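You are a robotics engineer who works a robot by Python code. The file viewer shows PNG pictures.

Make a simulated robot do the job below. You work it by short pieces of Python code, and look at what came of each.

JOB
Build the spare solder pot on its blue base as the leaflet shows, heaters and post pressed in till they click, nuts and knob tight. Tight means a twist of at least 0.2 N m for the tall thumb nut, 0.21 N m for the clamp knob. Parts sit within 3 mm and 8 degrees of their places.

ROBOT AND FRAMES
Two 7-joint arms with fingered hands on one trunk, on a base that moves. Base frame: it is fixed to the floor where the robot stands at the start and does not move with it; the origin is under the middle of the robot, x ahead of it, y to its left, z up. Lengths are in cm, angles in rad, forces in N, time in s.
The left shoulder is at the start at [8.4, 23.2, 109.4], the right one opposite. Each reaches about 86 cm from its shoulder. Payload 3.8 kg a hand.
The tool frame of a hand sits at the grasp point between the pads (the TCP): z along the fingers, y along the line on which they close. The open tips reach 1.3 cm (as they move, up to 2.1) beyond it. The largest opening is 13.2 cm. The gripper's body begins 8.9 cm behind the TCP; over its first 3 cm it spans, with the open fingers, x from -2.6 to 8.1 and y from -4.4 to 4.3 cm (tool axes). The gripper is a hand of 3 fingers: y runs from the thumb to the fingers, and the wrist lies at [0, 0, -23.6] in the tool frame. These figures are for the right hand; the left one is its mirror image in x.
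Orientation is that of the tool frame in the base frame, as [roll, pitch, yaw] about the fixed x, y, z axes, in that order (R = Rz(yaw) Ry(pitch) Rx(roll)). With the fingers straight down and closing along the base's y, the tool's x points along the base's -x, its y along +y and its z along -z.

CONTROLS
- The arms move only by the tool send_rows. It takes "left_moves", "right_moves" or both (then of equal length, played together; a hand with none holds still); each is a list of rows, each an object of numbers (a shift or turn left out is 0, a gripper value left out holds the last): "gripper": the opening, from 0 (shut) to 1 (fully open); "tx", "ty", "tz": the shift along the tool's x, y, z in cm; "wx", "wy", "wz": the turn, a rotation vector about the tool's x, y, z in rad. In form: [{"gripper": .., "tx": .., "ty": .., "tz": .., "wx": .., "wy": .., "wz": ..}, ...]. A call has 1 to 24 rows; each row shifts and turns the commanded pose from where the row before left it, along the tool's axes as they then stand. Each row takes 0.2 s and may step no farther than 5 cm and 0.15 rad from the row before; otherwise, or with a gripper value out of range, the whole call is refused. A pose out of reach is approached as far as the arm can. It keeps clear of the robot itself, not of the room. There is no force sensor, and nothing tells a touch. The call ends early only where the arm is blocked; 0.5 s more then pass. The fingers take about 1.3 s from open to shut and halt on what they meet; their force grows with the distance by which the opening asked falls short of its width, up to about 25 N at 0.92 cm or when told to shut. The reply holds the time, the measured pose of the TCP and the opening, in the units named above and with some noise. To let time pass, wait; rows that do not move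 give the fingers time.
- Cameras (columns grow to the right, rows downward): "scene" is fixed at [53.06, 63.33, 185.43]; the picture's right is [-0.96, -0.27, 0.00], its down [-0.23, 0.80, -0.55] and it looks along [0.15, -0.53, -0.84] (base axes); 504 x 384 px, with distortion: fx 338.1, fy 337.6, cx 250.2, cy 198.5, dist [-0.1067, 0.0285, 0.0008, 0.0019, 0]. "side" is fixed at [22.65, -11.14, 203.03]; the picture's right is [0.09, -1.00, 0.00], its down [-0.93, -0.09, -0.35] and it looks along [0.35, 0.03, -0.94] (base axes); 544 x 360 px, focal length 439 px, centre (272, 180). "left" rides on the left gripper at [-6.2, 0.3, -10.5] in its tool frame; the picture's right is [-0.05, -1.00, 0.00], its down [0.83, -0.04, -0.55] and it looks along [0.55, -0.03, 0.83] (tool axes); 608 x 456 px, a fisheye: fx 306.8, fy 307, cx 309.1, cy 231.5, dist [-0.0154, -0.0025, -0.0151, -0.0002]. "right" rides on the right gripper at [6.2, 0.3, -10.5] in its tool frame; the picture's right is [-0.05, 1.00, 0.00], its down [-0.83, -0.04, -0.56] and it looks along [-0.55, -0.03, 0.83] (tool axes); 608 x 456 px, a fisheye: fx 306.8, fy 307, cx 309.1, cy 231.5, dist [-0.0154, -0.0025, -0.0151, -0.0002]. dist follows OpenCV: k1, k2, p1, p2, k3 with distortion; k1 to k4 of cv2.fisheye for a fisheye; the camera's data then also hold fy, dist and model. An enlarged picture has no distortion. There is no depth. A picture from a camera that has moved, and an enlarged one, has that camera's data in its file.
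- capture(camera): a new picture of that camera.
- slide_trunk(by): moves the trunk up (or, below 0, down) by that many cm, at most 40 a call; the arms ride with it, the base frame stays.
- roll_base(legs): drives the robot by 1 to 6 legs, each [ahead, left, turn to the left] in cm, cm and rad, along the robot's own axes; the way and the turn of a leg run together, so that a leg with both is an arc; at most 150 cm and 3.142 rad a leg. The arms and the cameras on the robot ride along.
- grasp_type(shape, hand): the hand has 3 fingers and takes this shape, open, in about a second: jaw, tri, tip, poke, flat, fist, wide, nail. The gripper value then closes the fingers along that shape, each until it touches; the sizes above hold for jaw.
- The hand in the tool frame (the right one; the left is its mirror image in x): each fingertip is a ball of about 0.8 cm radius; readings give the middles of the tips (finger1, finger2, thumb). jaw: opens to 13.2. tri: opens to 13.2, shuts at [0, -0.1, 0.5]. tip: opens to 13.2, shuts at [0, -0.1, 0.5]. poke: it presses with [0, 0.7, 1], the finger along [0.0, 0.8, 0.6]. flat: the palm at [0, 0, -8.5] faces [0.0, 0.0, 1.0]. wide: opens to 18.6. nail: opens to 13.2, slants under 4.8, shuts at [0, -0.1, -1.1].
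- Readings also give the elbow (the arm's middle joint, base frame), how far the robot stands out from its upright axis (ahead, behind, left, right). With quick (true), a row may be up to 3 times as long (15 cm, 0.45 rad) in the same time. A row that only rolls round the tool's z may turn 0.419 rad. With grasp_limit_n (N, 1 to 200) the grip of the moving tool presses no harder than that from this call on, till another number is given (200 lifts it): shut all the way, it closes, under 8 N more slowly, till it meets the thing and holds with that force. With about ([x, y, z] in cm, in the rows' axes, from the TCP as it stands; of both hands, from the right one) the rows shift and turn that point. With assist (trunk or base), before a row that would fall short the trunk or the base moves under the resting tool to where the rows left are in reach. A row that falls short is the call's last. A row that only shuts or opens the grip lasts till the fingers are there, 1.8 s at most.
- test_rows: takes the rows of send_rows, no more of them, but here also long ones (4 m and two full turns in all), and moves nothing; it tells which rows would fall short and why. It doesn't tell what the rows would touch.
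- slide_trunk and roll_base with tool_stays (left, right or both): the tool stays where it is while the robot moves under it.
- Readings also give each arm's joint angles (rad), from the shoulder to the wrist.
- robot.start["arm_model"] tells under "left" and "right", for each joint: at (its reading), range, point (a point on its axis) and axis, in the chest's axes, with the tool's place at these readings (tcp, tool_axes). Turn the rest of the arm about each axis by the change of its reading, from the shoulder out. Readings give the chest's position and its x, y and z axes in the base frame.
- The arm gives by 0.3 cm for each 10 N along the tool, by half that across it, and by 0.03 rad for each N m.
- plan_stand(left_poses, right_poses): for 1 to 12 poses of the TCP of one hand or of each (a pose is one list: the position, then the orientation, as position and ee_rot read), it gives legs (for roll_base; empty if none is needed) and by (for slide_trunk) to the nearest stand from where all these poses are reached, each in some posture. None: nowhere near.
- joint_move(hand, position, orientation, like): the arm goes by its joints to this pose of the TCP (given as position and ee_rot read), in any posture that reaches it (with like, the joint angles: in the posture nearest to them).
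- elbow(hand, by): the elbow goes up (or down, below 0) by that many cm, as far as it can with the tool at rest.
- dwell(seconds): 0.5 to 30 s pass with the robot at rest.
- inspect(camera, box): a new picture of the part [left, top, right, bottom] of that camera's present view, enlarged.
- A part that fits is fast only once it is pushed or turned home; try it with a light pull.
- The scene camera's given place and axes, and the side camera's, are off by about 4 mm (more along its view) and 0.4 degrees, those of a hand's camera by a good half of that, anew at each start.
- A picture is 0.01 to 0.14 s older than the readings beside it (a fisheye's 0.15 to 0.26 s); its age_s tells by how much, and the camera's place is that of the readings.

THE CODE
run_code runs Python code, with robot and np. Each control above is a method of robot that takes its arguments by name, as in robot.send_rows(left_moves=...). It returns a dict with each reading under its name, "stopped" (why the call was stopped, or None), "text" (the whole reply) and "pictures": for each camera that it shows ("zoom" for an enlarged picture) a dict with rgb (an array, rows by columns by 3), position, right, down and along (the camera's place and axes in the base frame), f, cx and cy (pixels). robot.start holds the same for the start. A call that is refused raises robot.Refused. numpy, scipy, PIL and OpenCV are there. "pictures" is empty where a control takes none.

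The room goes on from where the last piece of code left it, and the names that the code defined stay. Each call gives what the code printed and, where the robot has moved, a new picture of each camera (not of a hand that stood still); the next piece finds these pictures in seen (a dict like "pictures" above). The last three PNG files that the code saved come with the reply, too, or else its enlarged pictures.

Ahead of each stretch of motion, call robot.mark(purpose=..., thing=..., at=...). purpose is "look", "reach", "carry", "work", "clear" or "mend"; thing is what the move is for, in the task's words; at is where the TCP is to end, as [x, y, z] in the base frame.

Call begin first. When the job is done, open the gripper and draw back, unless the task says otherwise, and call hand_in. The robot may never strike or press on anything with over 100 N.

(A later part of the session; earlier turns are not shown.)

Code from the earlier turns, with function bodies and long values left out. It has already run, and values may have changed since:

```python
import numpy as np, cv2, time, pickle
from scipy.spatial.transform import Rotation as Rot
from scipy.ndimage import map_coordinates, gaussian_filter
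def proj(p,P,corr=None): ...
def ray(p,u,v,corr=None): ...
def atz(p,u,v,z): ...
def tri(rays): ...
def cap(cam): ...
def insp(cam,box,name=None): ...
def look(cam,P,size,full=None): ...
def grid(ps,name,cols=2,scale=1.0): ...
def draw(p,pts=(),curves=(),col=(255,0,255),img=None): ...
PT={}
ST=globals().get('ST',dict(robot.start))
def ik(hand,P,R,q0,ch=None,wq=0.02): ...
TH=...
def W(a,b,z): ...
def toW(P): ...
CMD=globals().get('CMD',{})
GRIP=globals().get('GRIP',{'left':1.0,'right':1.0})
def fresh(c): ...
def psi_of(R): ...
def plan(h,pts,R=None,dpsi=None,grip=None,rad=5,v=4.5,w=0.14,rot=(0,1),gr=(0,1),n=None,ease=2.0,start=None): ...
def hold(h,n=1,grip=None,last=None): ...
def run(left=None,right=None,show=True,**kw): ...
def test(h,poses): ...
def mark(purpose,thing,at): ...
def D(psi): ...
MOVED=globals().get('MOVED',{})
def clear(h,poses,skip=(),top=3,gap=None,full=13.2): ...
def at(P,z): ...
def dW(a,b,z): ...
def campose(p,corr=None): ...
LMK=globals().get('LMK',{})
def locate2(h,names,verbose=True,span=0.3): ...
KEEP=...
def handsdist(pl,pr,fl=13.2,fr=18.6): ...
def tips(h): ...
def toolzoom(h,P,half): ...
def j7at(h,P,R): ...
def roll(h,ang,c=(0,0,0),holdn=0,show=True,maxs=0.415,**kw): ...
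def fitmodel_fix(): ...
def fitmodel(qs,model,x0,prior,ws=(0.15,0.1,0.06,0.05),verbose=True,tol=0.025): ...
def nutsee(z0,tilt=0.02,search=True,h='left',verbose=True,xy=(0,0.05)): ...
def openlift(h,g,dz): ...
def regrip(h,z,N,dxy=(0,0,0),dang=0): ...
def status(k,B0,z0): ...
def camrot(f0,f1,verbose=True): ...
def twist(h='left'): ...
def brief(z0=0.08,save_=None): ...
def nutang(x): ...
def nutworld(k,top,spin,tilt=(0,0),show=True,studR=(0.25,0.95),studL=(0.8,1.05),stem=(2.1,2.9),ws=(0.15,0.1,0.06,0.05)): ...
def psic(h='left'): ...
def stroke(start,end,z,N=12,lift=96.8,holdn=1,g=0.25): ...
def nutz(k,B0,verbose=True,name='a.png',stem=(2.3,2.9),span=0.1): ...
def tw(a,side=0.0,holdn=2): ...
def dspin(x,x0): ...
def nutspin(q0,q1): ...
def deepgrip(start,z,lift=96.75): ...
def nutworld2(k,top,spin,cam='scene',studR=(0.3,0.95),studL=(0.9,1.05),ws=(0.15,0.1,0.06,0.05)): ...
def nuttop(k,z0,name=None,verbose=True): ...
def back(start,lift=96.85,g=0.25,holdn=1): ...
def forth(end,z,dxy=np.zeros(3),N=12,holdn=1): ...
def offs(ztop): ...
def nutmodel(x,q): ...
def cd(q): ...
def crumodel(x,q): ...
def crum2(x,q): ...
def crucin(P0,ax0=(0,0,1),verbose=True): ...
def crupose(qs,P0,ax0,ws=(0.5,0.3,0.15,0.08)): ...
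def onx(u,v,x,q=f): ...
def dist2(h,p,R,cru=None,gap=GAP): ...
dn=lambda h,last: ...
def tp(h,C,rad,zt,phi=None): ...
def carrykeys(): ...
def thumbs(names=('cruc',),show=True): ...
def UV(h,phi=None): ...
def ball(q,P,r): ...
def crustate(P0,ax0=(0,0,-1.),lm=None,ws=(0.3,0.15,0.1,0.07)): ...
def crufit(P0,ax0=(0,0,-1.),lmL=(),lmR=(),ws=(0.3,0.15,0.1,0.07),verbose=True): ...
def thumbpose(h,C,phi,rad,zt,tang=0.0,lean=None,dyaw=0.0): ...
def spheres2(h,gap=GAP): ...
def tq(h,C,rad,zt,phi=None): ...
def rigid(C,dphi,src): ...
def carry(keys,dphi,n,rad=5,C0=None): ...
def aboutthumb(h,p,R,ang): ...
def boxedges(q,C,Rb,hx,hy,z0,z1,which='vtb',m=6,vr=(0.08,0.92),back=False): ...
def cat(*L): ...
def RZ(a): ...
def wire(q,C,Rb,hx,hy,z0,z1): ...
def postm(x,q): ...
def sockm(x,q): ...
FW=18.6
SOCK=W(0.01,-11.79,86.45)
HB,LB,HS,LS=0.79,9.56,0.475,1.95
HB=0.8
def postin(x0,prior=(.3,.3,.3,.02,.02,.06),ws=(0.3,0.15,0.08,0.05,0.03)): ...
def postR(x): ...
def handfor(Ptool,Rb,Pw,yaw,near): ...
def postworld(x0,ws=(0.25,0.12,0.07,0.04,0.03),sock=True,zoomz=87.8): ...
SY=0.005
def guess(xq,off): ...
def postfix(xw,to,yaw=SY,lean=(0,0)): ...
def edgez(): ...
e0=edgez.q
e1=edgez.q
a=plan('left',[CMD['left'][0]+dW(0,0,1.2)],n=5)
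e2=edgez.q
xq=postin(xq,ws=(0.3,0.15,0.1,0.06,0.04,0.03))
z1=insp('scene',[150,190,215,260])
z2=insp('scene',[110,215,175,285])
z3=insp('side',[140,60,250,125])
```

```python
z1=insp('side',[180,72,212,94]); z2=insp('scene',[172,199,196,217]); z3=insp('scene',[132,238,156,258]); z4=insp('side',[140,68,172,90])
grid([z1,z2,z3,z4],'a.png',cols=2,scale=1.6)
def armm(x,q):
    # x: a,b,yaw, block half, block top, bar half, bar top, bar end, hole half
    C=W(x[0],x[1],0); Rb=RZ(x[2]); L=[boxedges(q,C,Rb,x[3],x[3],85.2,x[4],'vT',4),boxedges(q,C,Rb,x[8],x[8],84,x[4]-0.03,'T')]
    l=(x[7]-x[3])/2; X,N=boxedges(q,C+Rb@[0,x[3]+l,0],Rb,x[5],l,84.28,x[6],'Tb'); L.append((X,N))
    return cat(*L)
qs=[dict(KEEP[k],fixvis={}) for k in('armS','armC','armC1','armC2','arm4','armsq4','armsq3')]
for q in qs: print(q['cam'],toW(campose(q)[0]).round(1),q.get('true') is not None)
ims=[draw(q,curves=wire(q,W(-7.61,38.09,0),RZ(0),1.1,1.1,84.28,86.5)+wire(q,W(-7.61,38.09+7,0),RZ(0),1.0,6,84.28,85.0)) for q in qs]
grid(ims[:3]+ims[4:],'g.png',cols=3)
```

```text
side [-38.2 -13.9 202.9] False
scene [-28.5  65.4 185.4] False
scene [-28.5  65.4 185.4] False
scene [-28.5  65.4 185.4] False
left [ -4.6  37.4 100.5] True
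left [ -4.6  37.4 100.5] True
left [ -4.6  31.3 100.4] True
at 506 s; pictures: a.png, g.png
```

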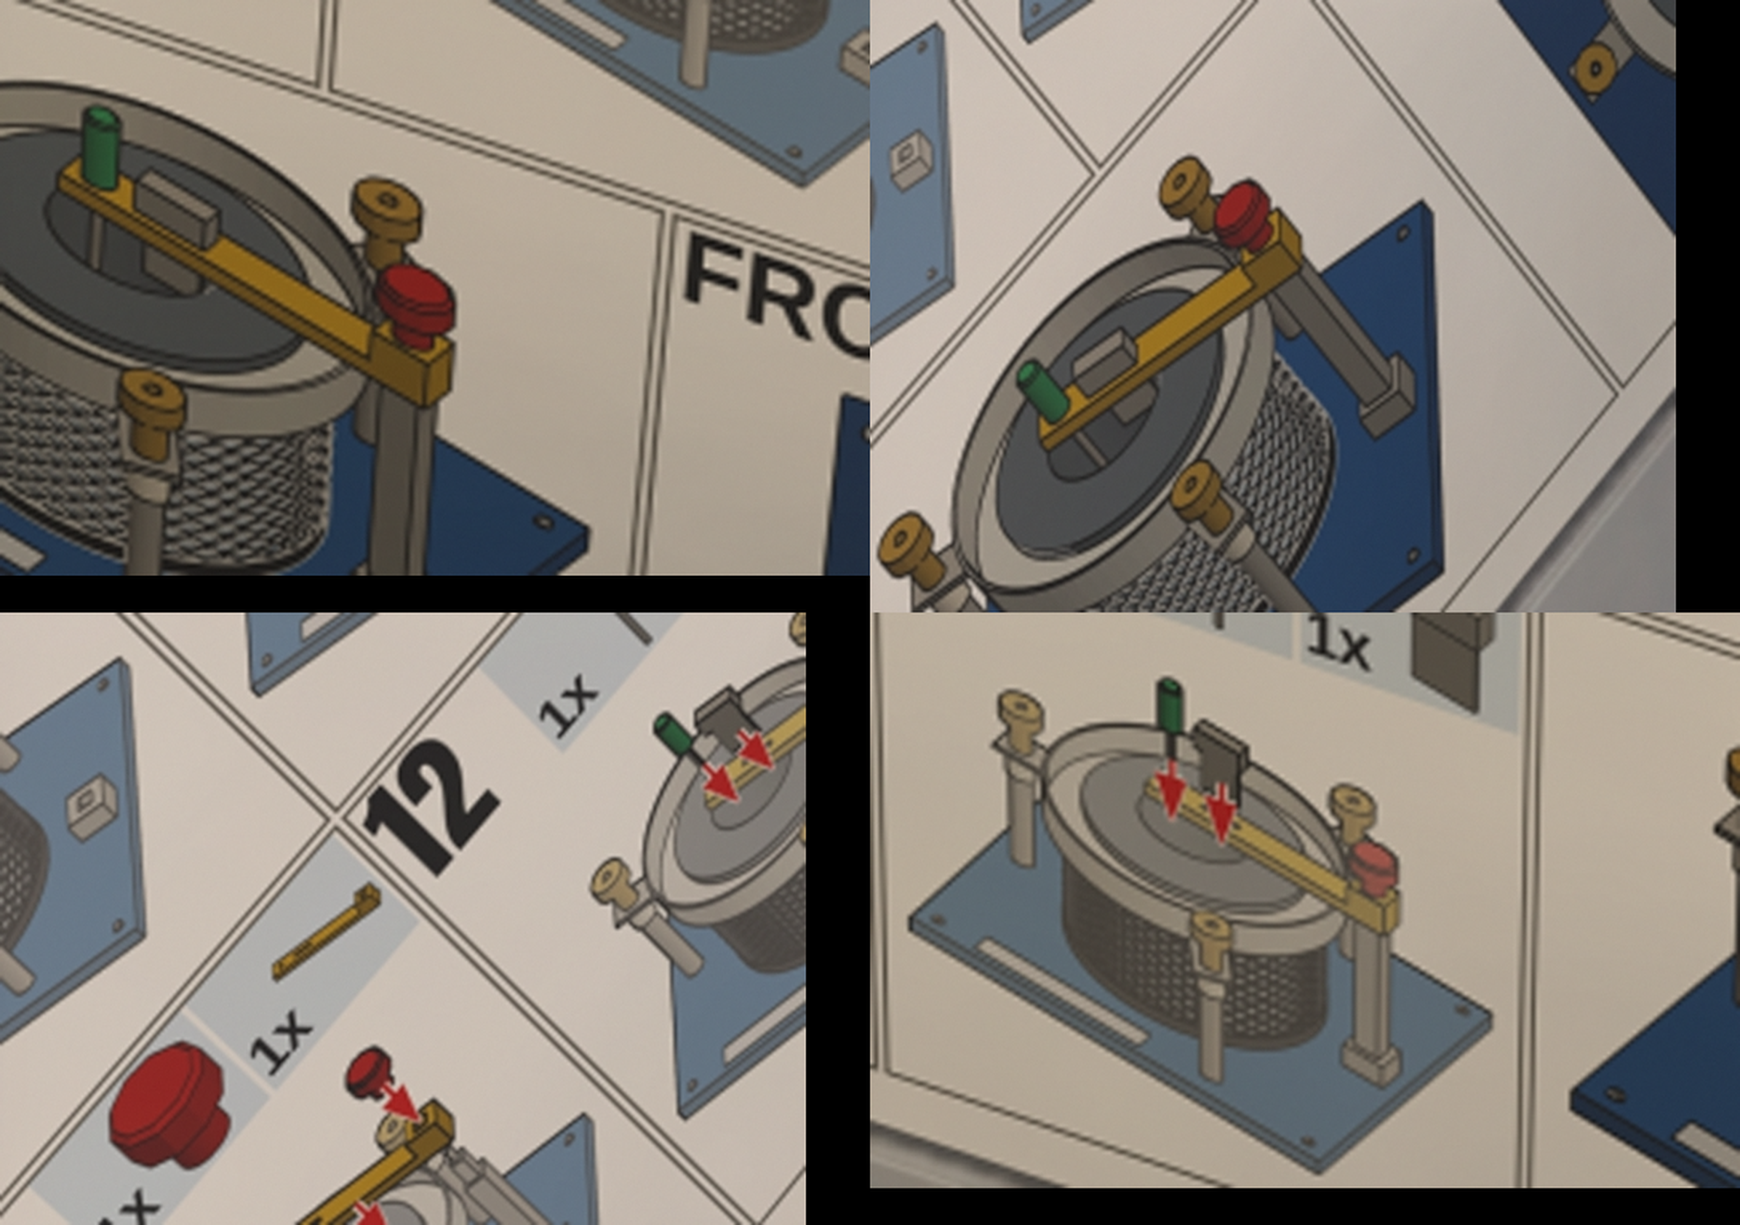

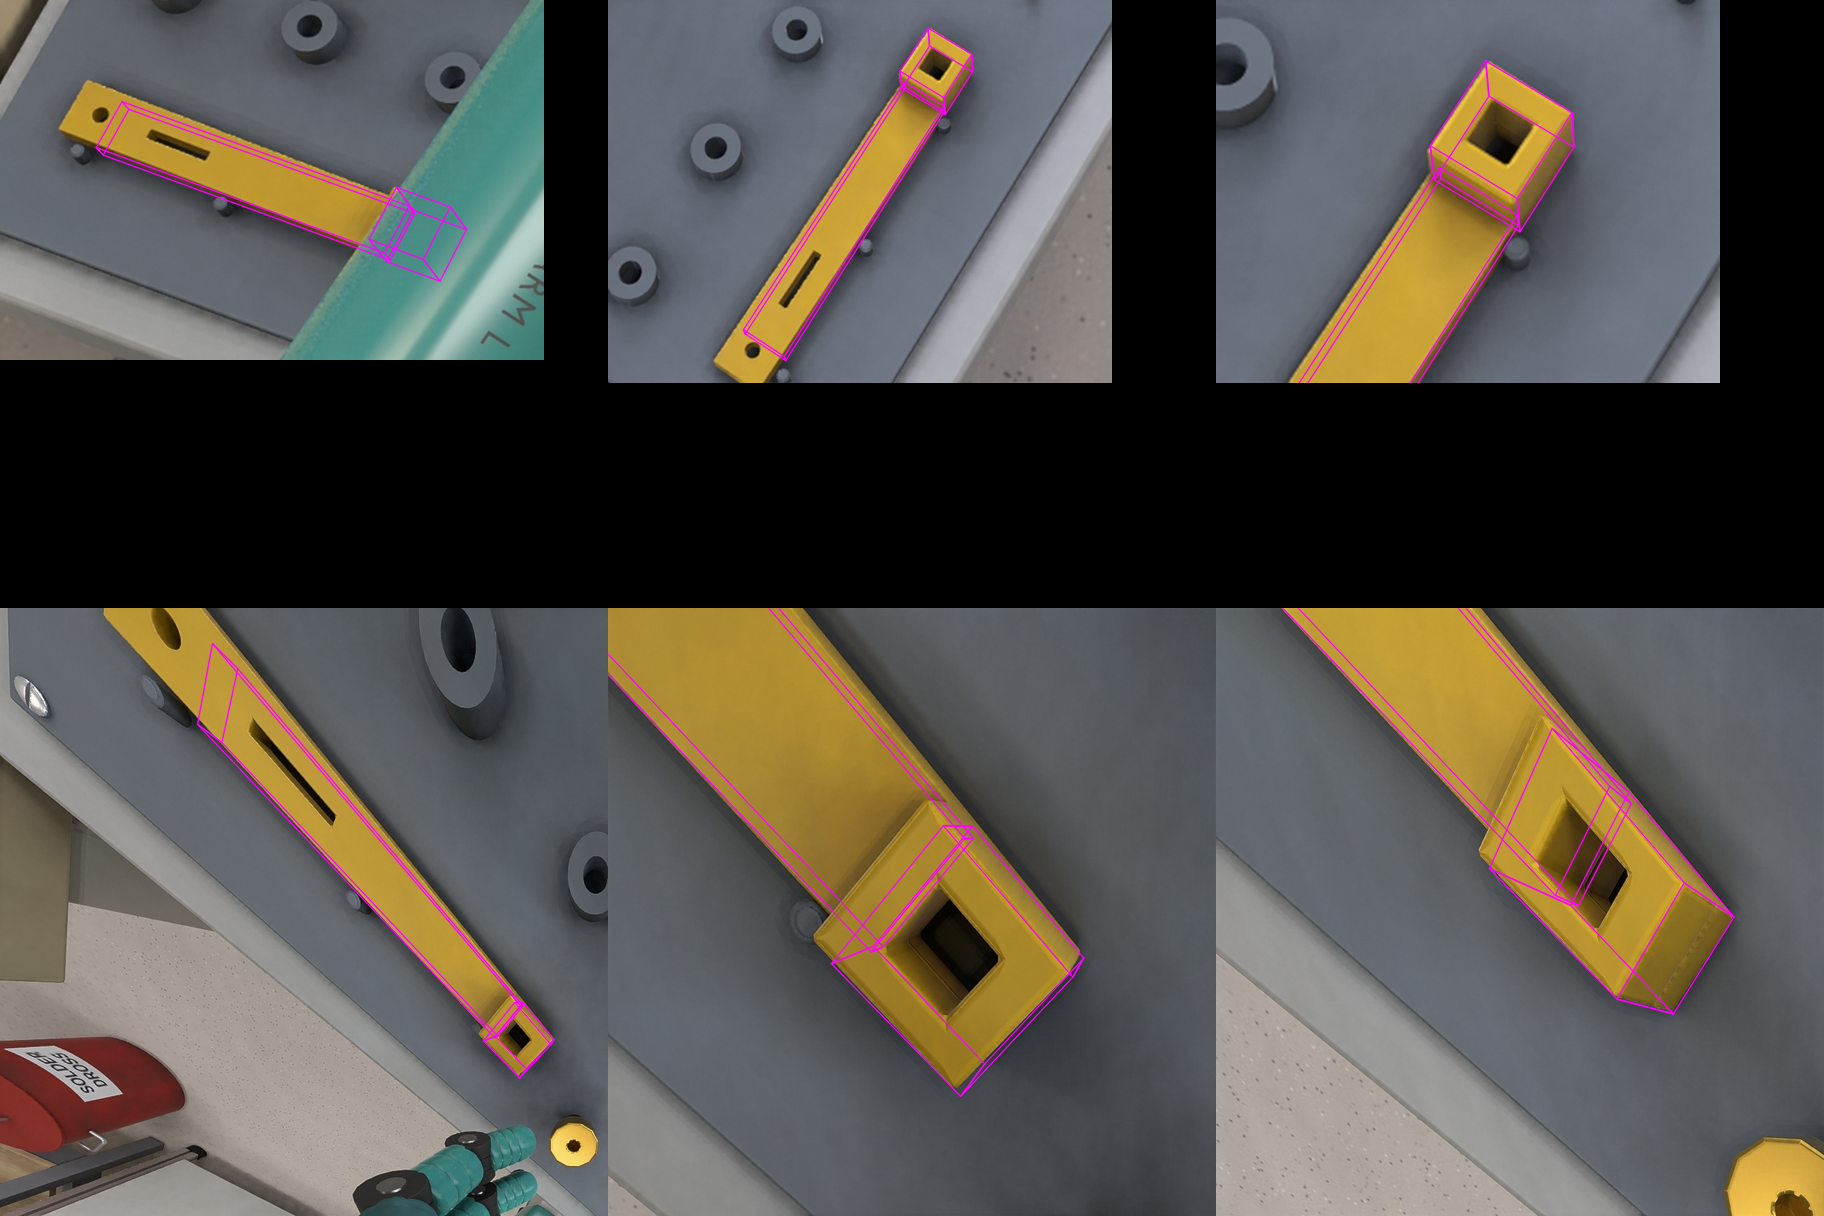

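```python
def circpts(C,Rb,r,z,n=12):
    t=np.arange(n)*2*np.pi/n; U=np.c_[np.cos(t),np.sin(t),0*t]@Rb.T; return C+Rb@[0,0,z]+r*U,U
def line3(q,A,B,n,r=(0.05,0.95)):
    o=campose(q)[0]; X=np.array([A+(B-A)*t for t in np.linspace(*r,n)]); N=np.cross(B-A,X-o); return X,N/np.linalg.norm(N,axis=1,keepdims=True)
# geometry: half width, block height, bar thickness, bar end, square hole half, round hole y, r, slot y, slot half length, slot half width
AG=np.array([1.1,2.2,0.8,14.8,0.54,13.6,0.3,10.3,1.2,0.18])
def armpts(q,C,Rb,g,parts='blsh'):
    hw,hb,t,ye,sq,yh,rh,ys,sl,sw=g; L=[]; P=lambda *v:C+Rb@np.array(v)
    if 'b' in parts: L+=[boxedges(q,C,Rb,hw,hw,t+0.1,hb,'vT',4),boxedges(q,C,Rb,sq,sq,0,hb-0.04,'T')]
    if 'l' in parts:
        ox=(Rb.T@(campose(q)[0]-C))[0]; ox=q.setdefault('ox',ox)
        for s in(1,-1): L.append(line3(q,P(s*hw,2,0 if s*ox>hw else t),P(s*hw,ye,0 if s*ox>hw else t),16))
        L.append(line3(q,P(-hw,ye,t),P(hw,ye,t),5))
    if 's' in parts: L.append(boxedges(q,P(0,ys,0),Rb,sw,sl,0,t,'T'))
    if 'h' in parts: L.append(circpts(P(0,yh,0),Rb,rh,t))
    return cat(*L)
ks=('armS','armC','armC1','armC2','arm4','armsq4','armsq3'); qs=[dict(KEEP[k],fixvis={},sh={'arm4':0,'armsq4':0,'armsq3':1}.get(k)) for k in ks]
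def m(x,q):
    d=0 if q['sh'] is None else dW(*x[13+3*q['sh']:16+3*q['sh']])
    return armpts(q,W(x[0],x[1],84.28)-d,RZ(x[2]),x[3:13])
x0=np.r_[-7.61,38.09,0,AG,[0,-0.12,0.05]*2]
xa=fitmodel(qs,m,x0,[.1,.1,.01,.05,.15,.15,.4,.05,.4,.05,.4,.2,.05]+[.15]*6,ws=(0.35,0.2,0.12,0.08,0.05),tol=0.04)
grid(fitmodel.imgs[:1]+fitmodel.imgs[2:],'g.png',cols=3)
```

```text
fit good 510/839 x [-7.63  38.151 -0.018  1.094  2.207  0.764 14.594  0.527 13.407  0.305 10.106  1.262  0.192 -0.117 -0.136 -0.308 -0.061  0.002 -0.131] sd [0.001 0.002 0.    0.001 0.006 0.003 0.004 0.001 0.003 0.001 0.003 0.002 0.001 0.002 0.003 0.005 0.005 0.012 0.022]
at 506 s; pictures: g.png
```

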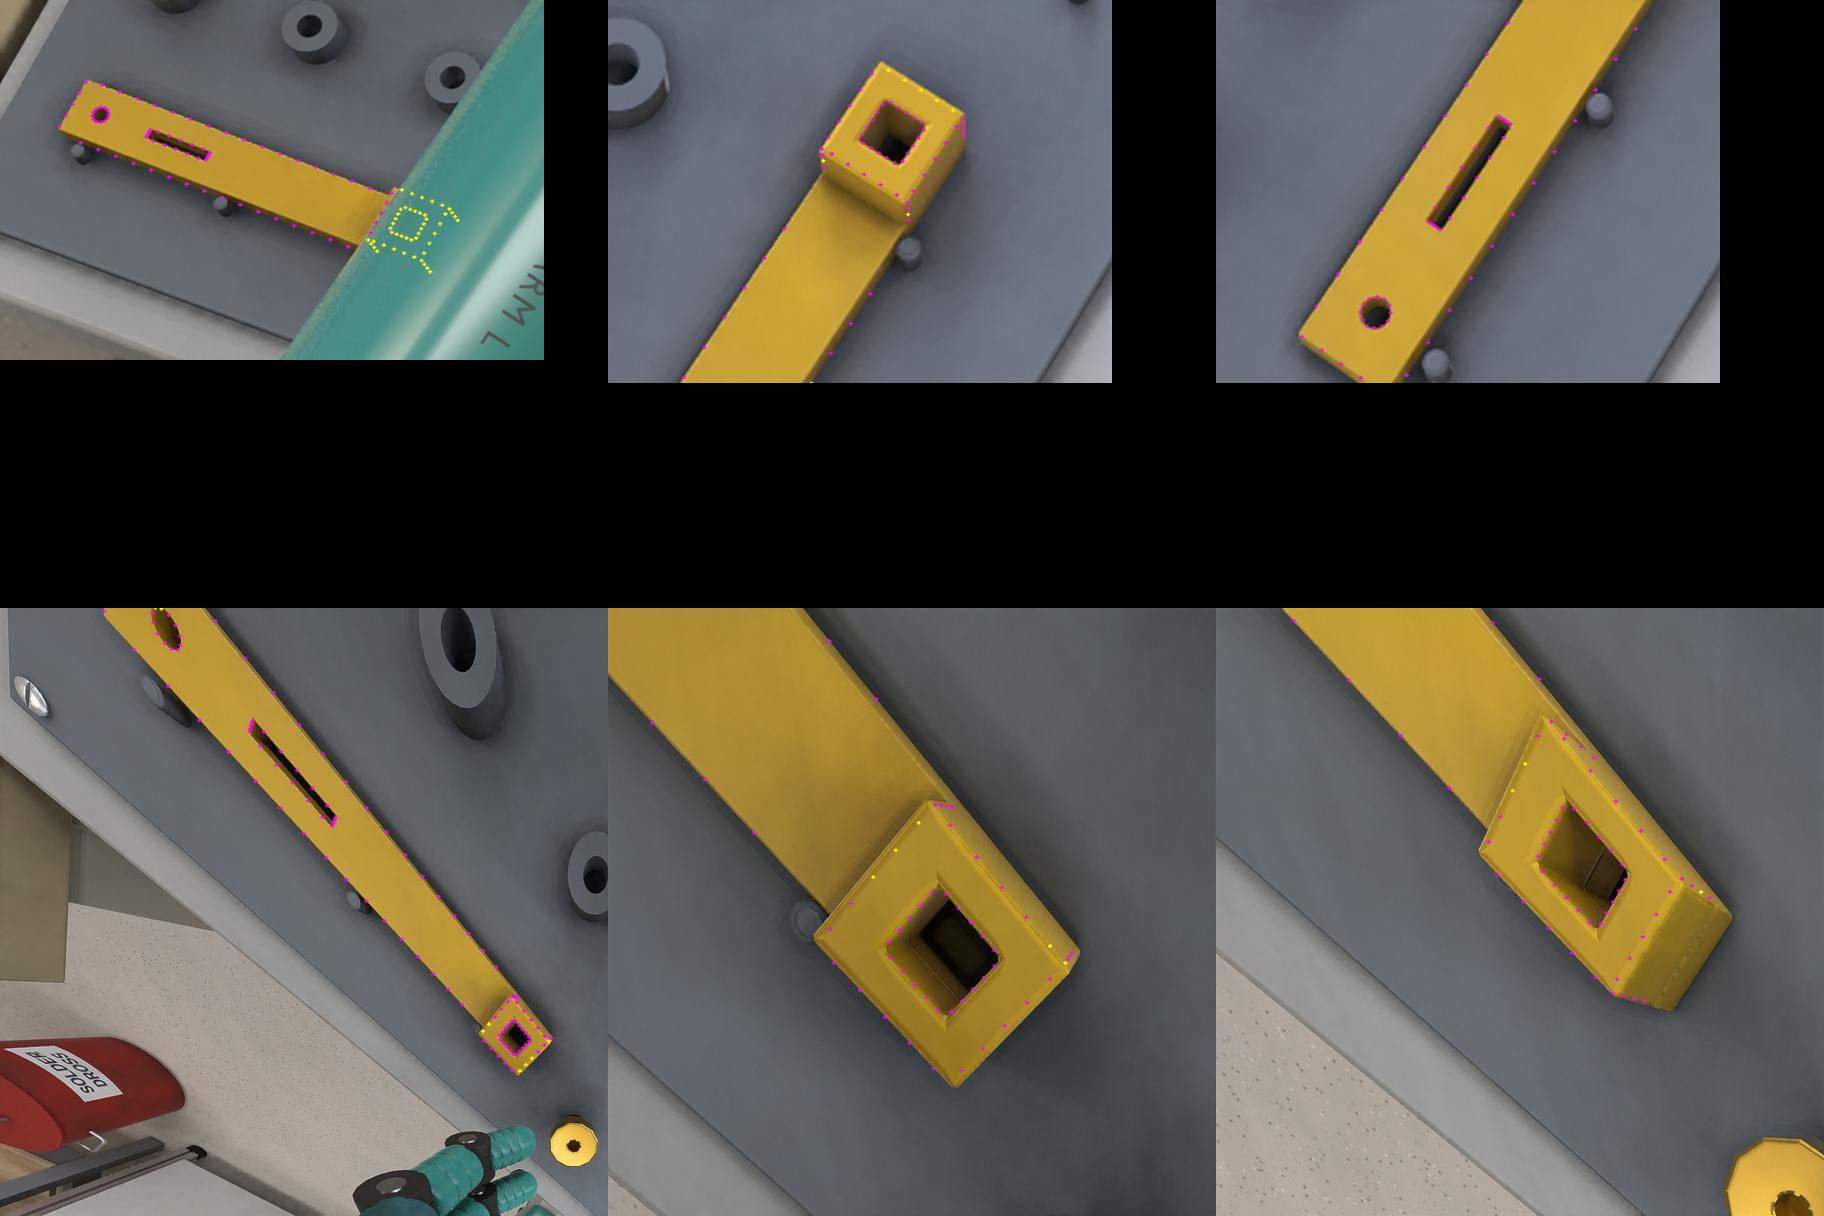

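```python
AG=np.array([1.1,2.2,0.78,14.6,0.53,13.4,0.305,10.1,1.26,0.19]); ARM0=W(-7.63,38.15,84.28); AYAW=-0.018
def T3(*obs): 
    r=tri([ray(KEEP[k],u,v) for k,u,v in obs]); return toW(r[0] if isinstance(r,tuple) else r).round(2)
print('peg2',T3(('armS',221,202),('armC2',383,106)),'peg3',T3(('armS',77,152),('armC2',219,362)))
for z in(84.9,85.1,85.3): print(z,toW(atz(KEEP['armC1'],301,248,z)).round(2),toW(atz(KEEP['armsq4'],198,309,z)).round(2))
print(toW(PT['n1']).round(2),toW(PT['n2']).round(2),toW(PT['n3']).round(2))
KEEP['knobS']=look('side',W(-1.38,27.17,85.8),5); KEEP['knobC']=look('scene',W(-1.38,27.17,85.8),6)
grid([KEEP[k] for k in('knobS','knobC','knob','knob2','knob3','knob4')],'g.png',cols=3)
```

```text
peg2 [-8.95 45.71 84.98] peg3 [-8.98 51.71 84.94]
84.9 [-8.97 39.68 84.9 ] [-8.97 39.99 84.9 ]
85.1 [-9.   39.73 85.1 ] [-8.91 39.95 85.1 ]
85.3 [-9.04 39.78 85.3 ] [-8.86 39.92 85.3 ]
[-8.97 32.71 87.25] [-8.97 26.7  87.25] [-8.97 20.7  87.25]
at 506 s; pictures: g.png
```

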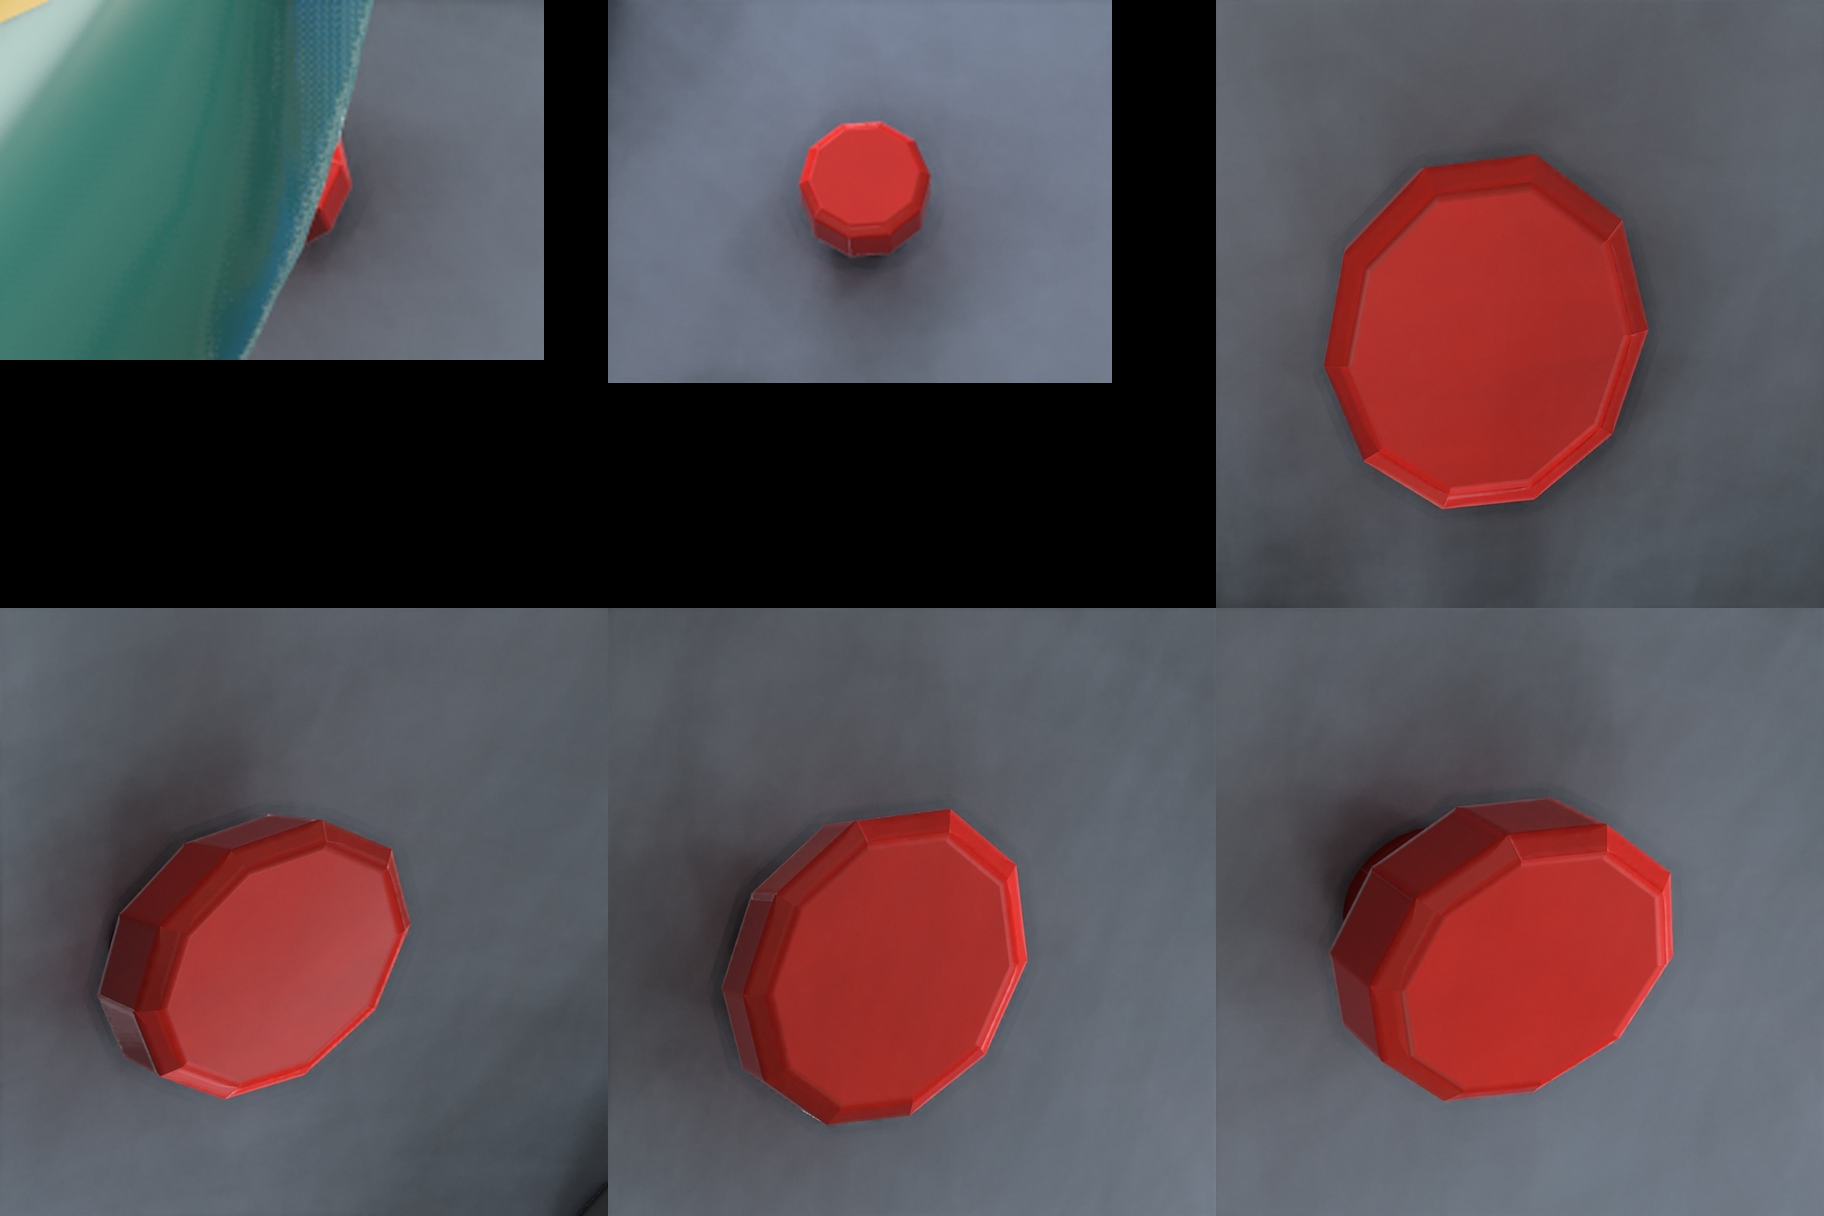

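```python
MOVED['post']=(0.0,-11.79,0.9,99.4); MOVED['psock']=None
MOVED['peg1']=(-8.97,39.7,0.27,84.98)
OFFA=dW(-0.15,-0.12,-0.12)
Rg=D(-np.pi/2+AYAW); Pg=at(ARM0,86.7)-Rg@np.array([0,-0.03,0])-OFFA
GRIP['left']=0.7/FW
p0=CMD['left'][0]+[0,0,-0.2]
A=[(p0,CMD['left'][1],0.0),(p0,CMD['left'][1],1.6/FW),(p0,CMD['left'][1],3.4/FW),(p0,CMD['left'][1],3.4/FW)]
L=plan('left',[at(p0,103.0),W(-5,20,101.5),at(Pg,94),Pg],R=Rg,dpsi=-np.pi/2+AYAW-(psi_of(CMD['left'][1])-TH),grip=4.2/FW,start=A[-1],rad=[2.2,8,4],rot=(0.12,0.9),gr=(0.15,0.5),n=22,ease=2.5); L+=[L[-1]]*2
print([tuple(toW(x[0]).round(1).tolist()) for x in L]); print(np.round([Rot.from_matrix(a[1].T@b[1]).magnitude() for a,b in zip(L,L[1:])],2))
print(clear('left',L[2:],full=FW,top=5),handsdist(L,hold('right',len(L)),FW,FW))
r=test('left',L); print(j7at('left',*L[-1][:2]))
```

```text
[(0.6, -11.4, 95.6), (0.6, -11.4, 97.6), (0.6, -11.4, 100.9), (0.2, -9.3, 102.9), (-0.4, -6.1, 102.7), (-1.0, -2.8, 102.6), (-1.5, 0.5, 102.4), (-2.1, 3.8, 102.3), (-2.7, 7.0, 102.1), (-3.3, 10.3, 102.0), (-3.9, 13.6, 101.8), (-4.4, 16.8, 101.4), (-4.9, 20.0, 100.8), (-5.4, 23.2, 100.0), (-5.8, 26.3, 98.9), (-6.3, 29.4, 97.6), (-6.7, 32.4, 96.4), (-7.1, 35.5, 95.1), (-7.4, 37.7, 92.7), (-7.5, 38.3, 89.5), (-7.5, 38.3, 87.5), (-7.5, 38.3, 86.8), (-7.5, 38.3, 86.8), (-7.5, 38.3, 86.8)]
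[0.   0.   0.11 0.24 0.24 0.24 0.24 0.24 0.24 0.24 0.24 0.24 0.24 0.24 0.24 0.24 0.24 0.2  0.   0.   0.   0.   0.  ]
[('armsq', (0.35, 19)), ('post', (0.83, 0)), ('h3', (1.34, 19)), ('peg1', (1.35, 19)), ('h4', (2.71, 19))] 8.2
left 24 rows: every row is in reach
left fingertips at the last pose, as now bent (base frame): [[66.9, 29.3, 86.2], [66.9, 31.8, 86.3], [64.9, 31.2, 86.4]]
(array([ 0.32,  2.57, -0.47,  2.19, -0.53,  0.66,  3.  ]), 5.511)
at 506 s; pictures: scene, side
```

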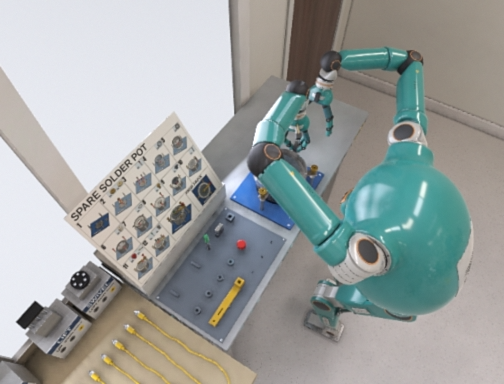

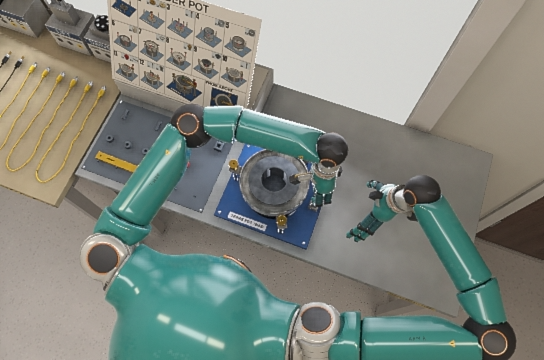

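```python
def joints(h,poses):
    q=np.array(ST[h+'_joint angles']); Q=[]
    for p,R,g in poses: q=ik(h,p,R,q)[0]; Q.append(q)
    Q=np.array(Q); print(h,'min',Q.min(0).round(2),'max',Q.max(0).round(2),'end',Q[-1].round(2)); return Q
Q=joints('left',L)
if Q[-1][6]>-2.85:
    mark('clear','post',A[-1][0])
    run(left=A,show=False); print(ST['left_fingertips'])
    mark('reach','arm',Pg)
    run(left=L,quick=True)
    for c in('side','scene','right','left'): fresh(c)
    grid([toolzoom('left',[0,0,0.5],60),look('right',W(0,-11.8,97),9),look('side',W(0,-11.8,93),14),look('scene',W(0,-11.8,95),12)],'g.png')
```

```text
left min [ 2.06  0.38 -1.68  1.28 -1.43  1.34 -2.4 ] max [ 2.49  2.02 -1.39  2.37 -1.03  1.66  1.99] end [ 2.06  2.   -1.68  2.37 -1.43  1.34 -2.39]
[[-1.19, 2.51, 0.62], [1.17, 2.43, 0.58], [0.06, -2.6, 0.4]]
left W[-7.88 37.87 86.77] psi -1.583 tilt [-0.0033 -0.0022] gap 4.07 | meas-cmd W[-0.43 -0.4  -0.05] rot [-0.0022  0.0033  0.0055] | q [ 1.51  2.02 -1.12  2.39 -1.36  1.29 -2.38] t 512.8
at 513 s; pictures: scene, left, side, g.png
```

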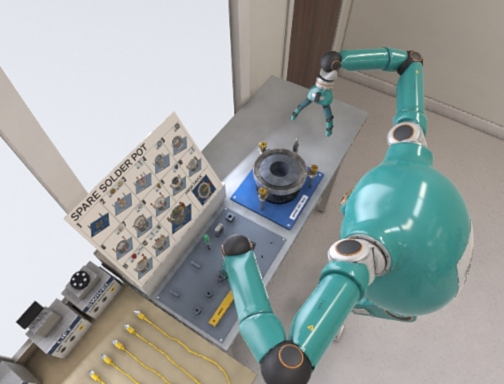

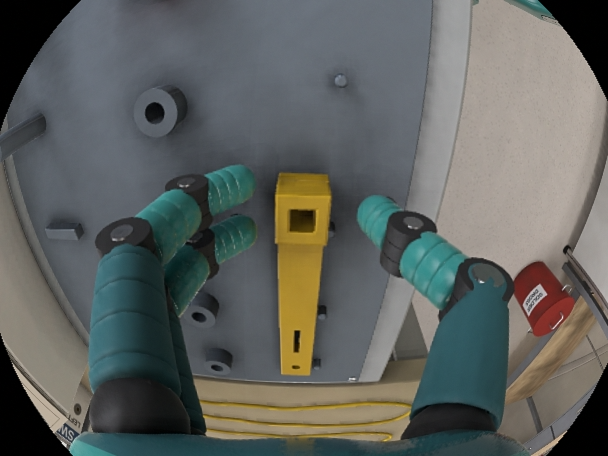

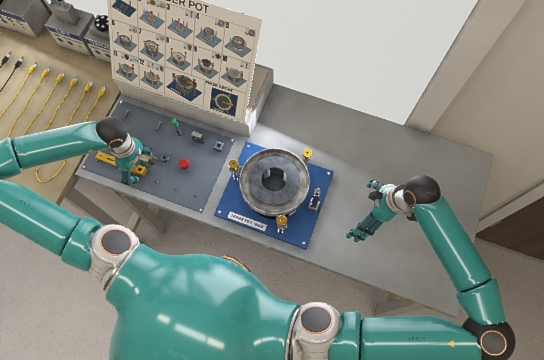

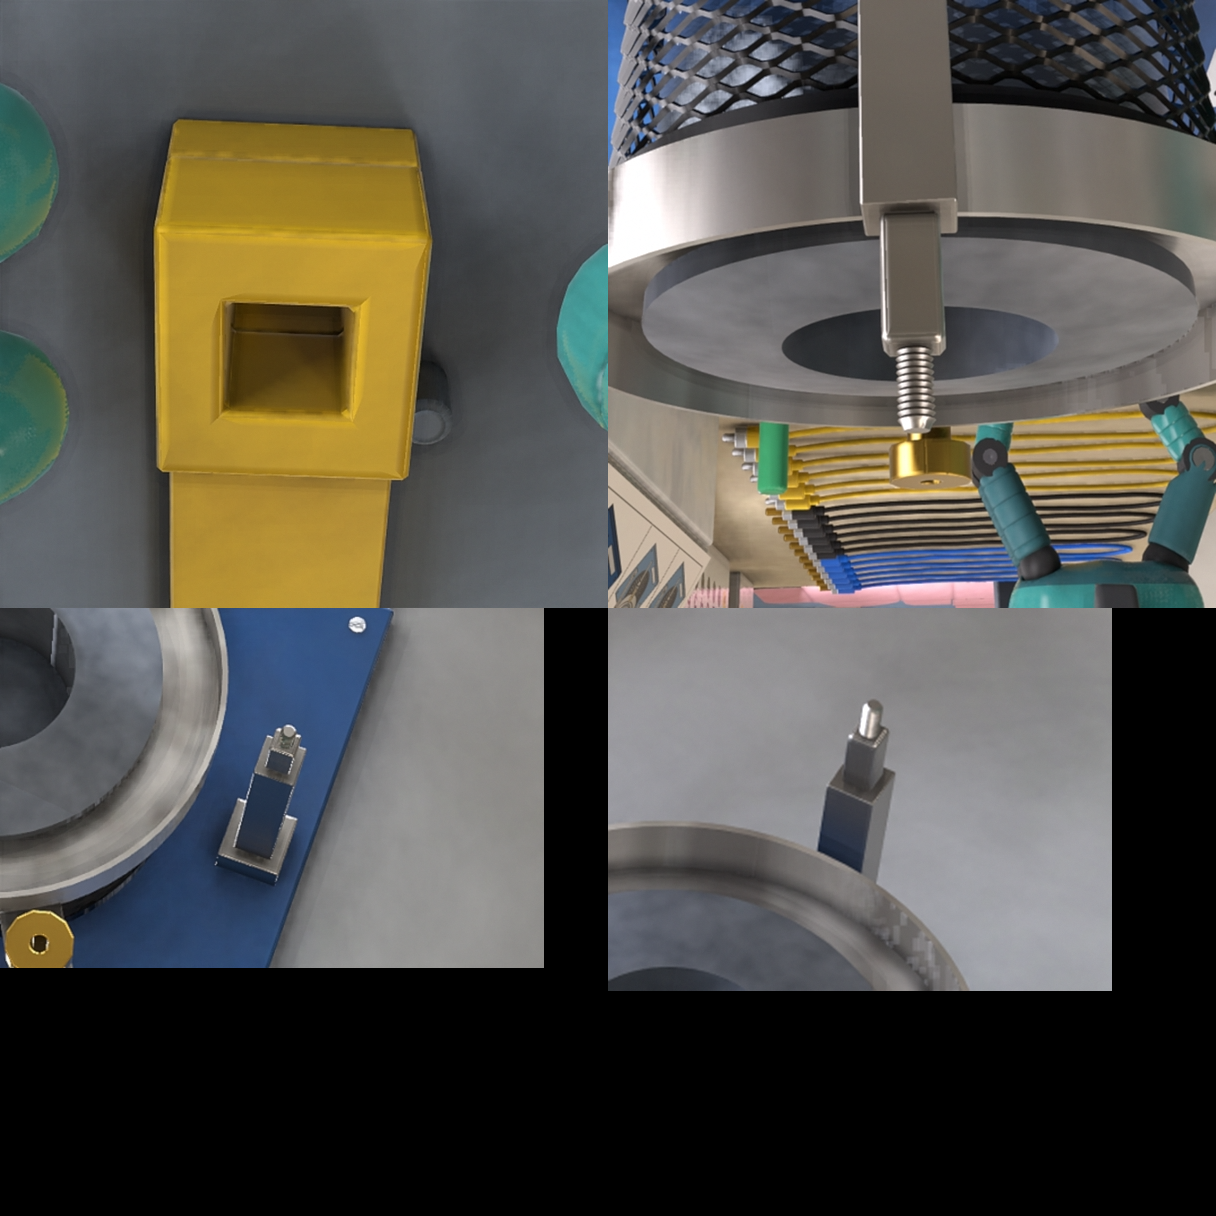

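```python
RA0=np.array([[0,1,0],[1,0,0],[0,0,-1.]])
def armR(x): return Rot.from_rotvec(x[3:6]).as_matrix()@RA0
def armin(x0,ws=(0.3,0.15,0.08,0.05,0.03),prior=(.3,.3,.3,.03,.03,.03)):
    fresh('left'); x0=np.array(x0,float); Rb=armR(x0)
    qs=[dict(toolzoom('left',x0[:3]+Rb@[0,0.5,1.5],60),fixvis={},k=0),dict(toolzoom('left',x0[:3]+Rb@[0,9,0.8],55),fixvis={},k=1)]
    def m(x,q):
        Rb=armR(x); C=x[:3]; hw,hb,t,ye,sq,yh,rh,ys,sl,sw=AG; P=lambda *v:C+Rb@np.array(v)
        if q['k']==1: return armpts(q,C,Rb,AG*[0.985,1,.97,1,1,1,1,1,1,1],'lsh')
        L=[line3(q,P(s*(hw-.01),-0.9,hb-.06),P(s*(hw-.01),0.9,hb-.06),8) for s in(1,-1)]+[line3(q,P(s*(hw-.015),-hw+.04,0.1),P(s*(hw-.015),-hw+.04,hb-.15),8) for s in(1,-1)]
        L+=[line3(q,P(-.9,-hw+.01,0.03),P(.9,-hw+.01,0.03),8),line3(q,P(-.9,hw-.04,hb-.02),P(.9,hw-.04,hb-.02),8),line3(q,P(-.45,-sq,hb-.05),P(.45,-sq,hb-.05),5)]+[line3(q,P(s*(hw-.015),2.3,t-.03),P(s*(hw-.015),4,t-.03),5) for s in(1,-1)]
        return cat(*L)
    x=fitmodel(qs,m,x0,prior,ws=ws); armin.ims=list(fitmodel.imgs); return x
xa=armin([0.1,0.1,2.42,0,0,0])
ims=list(armin.ims)
qs=[dict(look('right',W(0,-11.8,97),7),fixvis={},k=0),dict(look('right',W(0,-11.8,87.5),8),fixvis={},k=1),dict(look('side',W(0,-11.8,92),9),fixvis={},k=2),dict(look('scene',W(0,-11.8,96.5),8),fixvis={},k=3)]
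def m(x,q):
    Rb=Rot.from_rotvec(dW(-x[4],x[3],0)).as_matrix()@RZ(x[5]); C=W(*x[:3])-(dW(*x[8:11]) if q['cam']=='right' else 0); L=[]
    if q['k']!=1: L+=[boxedges(q,C,Rb,HB-.008,HB-.008,-2.0,0,'vt',6),boxedges(q,C,Rb,x[6],x[6],0,x[7],'v',5,(0.25,0.85))]
    if q['k']==0: L+=[line3(q,C+Rb@[-.35,.47,x[7]],C+Rb@[-.42,.47,x[7]],2),line3(q,C+Rb@[.35,.47,x[7]],C+Rb@[.42,.47,x[7]],2)]
    if q['k'] in(1,2): L+=[boxedges(q,C,Rb,HB-.008,HB-.008,-LB,-LB+4,'vb',8),boxedges(q,at(SOCK,0)-(dW(*x[8:11]) if q['cam']=='right' else 0),RZ(SY),1.28,1.28,84.88,SOCK[2]-0.02,'vtb',3)]
    return cat(*L)
xpo=fitmodel(qs,m,[0,-11.79,96.07,0,0,0,0.48,2.1,0.05,0.1,-0.1],[.1,.1,.1,.005,.005,.02,.02,.2,.15,.15,.15],ws=(0.15,0.1,0.06,0.04))
grid(ims+fitmodel.imgs,'g.png',cols=3)
```

```text
fit good 122/132 x [ 0.158  0.122  2.121 -0.005 -0.006  0.004] sd [0.009 0.003 0.012 0.002 0.001 0.   ]
fit good 205/217 x [ -0.004 -11.771  96.067   0.001  -0.001   0.016   0.46    2.063   0.087   0.084  -0.079] sd [0.002 0.002 0.005 0.    0.    0.002 0.002 0.008 0.002 0.015 0.012]
at 513 s; pictures: g.png
```

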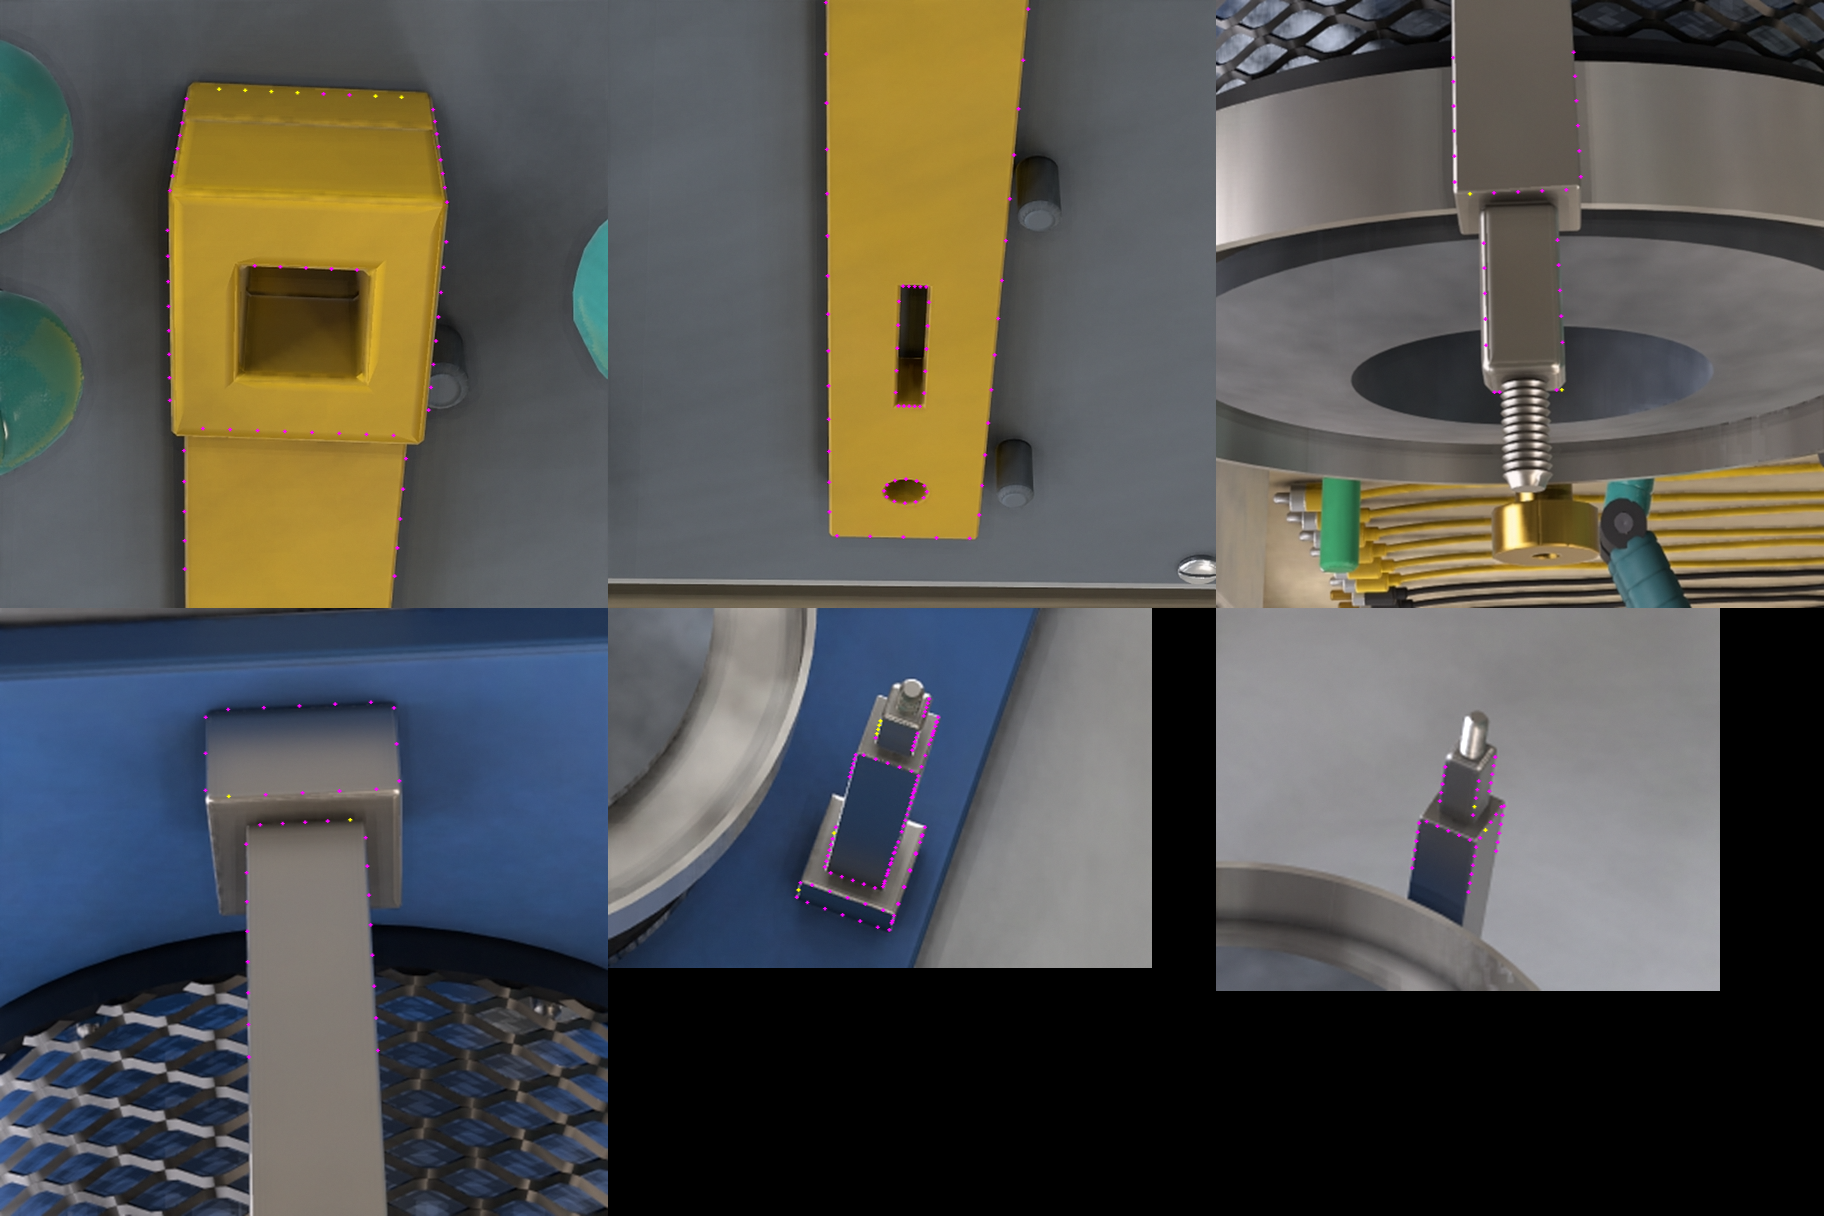

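```python
POST=W(0.0,-11.775,96.07); PYAW=0.012
def holder(x,q): return circpts(W(*x[:3]),np.eye(3),x[3],0,24)
def holder2(x,q): return cat(circpts(W(*x[:3]),np.eye(3),x[3],0,24),circpts(W(*x[:3]),np.eye(3),x[4],0,16))
for i,b in enumerate((33.7,39.7,45.7,51.7)):
    qs=[look(c,W(-1.49,b,85.3),5) for c in('side','scene')]
    xh=fitmodel(qs,holder2,[-1.49,b,85.5,1.05,0.45],[.1,.1,.1,.05,.05],ws=(0.15,0.1,0.06),tol=0.04)
    if i==0: ims=list(fitmodel.imgs)
    LMK['hh%d'%i]=(W(-1.49,b,85.5),[('circ',1.05,0,0,355,24),('circ',0.45,0,0,355,16)],4,0.3)
print({k:toW(PT[k]).round(2) for k in('h1','h2','h3','h4')})
pt,Rt=locate2('left',['hh0','hh2','hh3'],span=0.4); ims+=locate2.tiles
print('arm in tool',(Rt.T@(ARM0-pt)).round(3), Rot.from_matrix(Rt.T@RZ(AYAW)@RA0.T).as_rotvec().round(4))
grid(ims,'g.png',cols=3)
```

```text
fit good 38/80 x [-1.494 33.698 85.498  1.047  0.472] sd [0.028 0.036 0.089 0.002 0.003]
fit good 37/80 x [-1.466 39.699 85.408  1.048  0.472] sd [0.005 0.004 0.015 0.003 0.003]
fit good 59/80 x [-1.516 45.742 85.602  1.047  0.47 ] sd [0.003 0.002 0.007 0.002 0.003]
fit good 40/80 x [-1.474 51.717 85.45   1.047  0.471] sd [0.01  0.005 0.035 0.002 0.003]
{'h1': array([-1.49, 51.7 , 91.48]), 'h2': array([-1.49, 45.7 , 91.48]), 'h3': array([-1.49, 39.7 , 91.48]), 'h4': array([-1.49, 33.7 , 91.48])}
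locate left  hh0 32/40 hh2 26/40 hh3 31/40 shift [ 0.101  0.077 -0.022 -0.     0.    -0.   ] true-cmd [-0.3   -0.417 -0.2  ]
arm in tool [0.306 0.121 2.339] [-0.0021  0.0031  0.0045]
at 513 s; pictures: g.png
```

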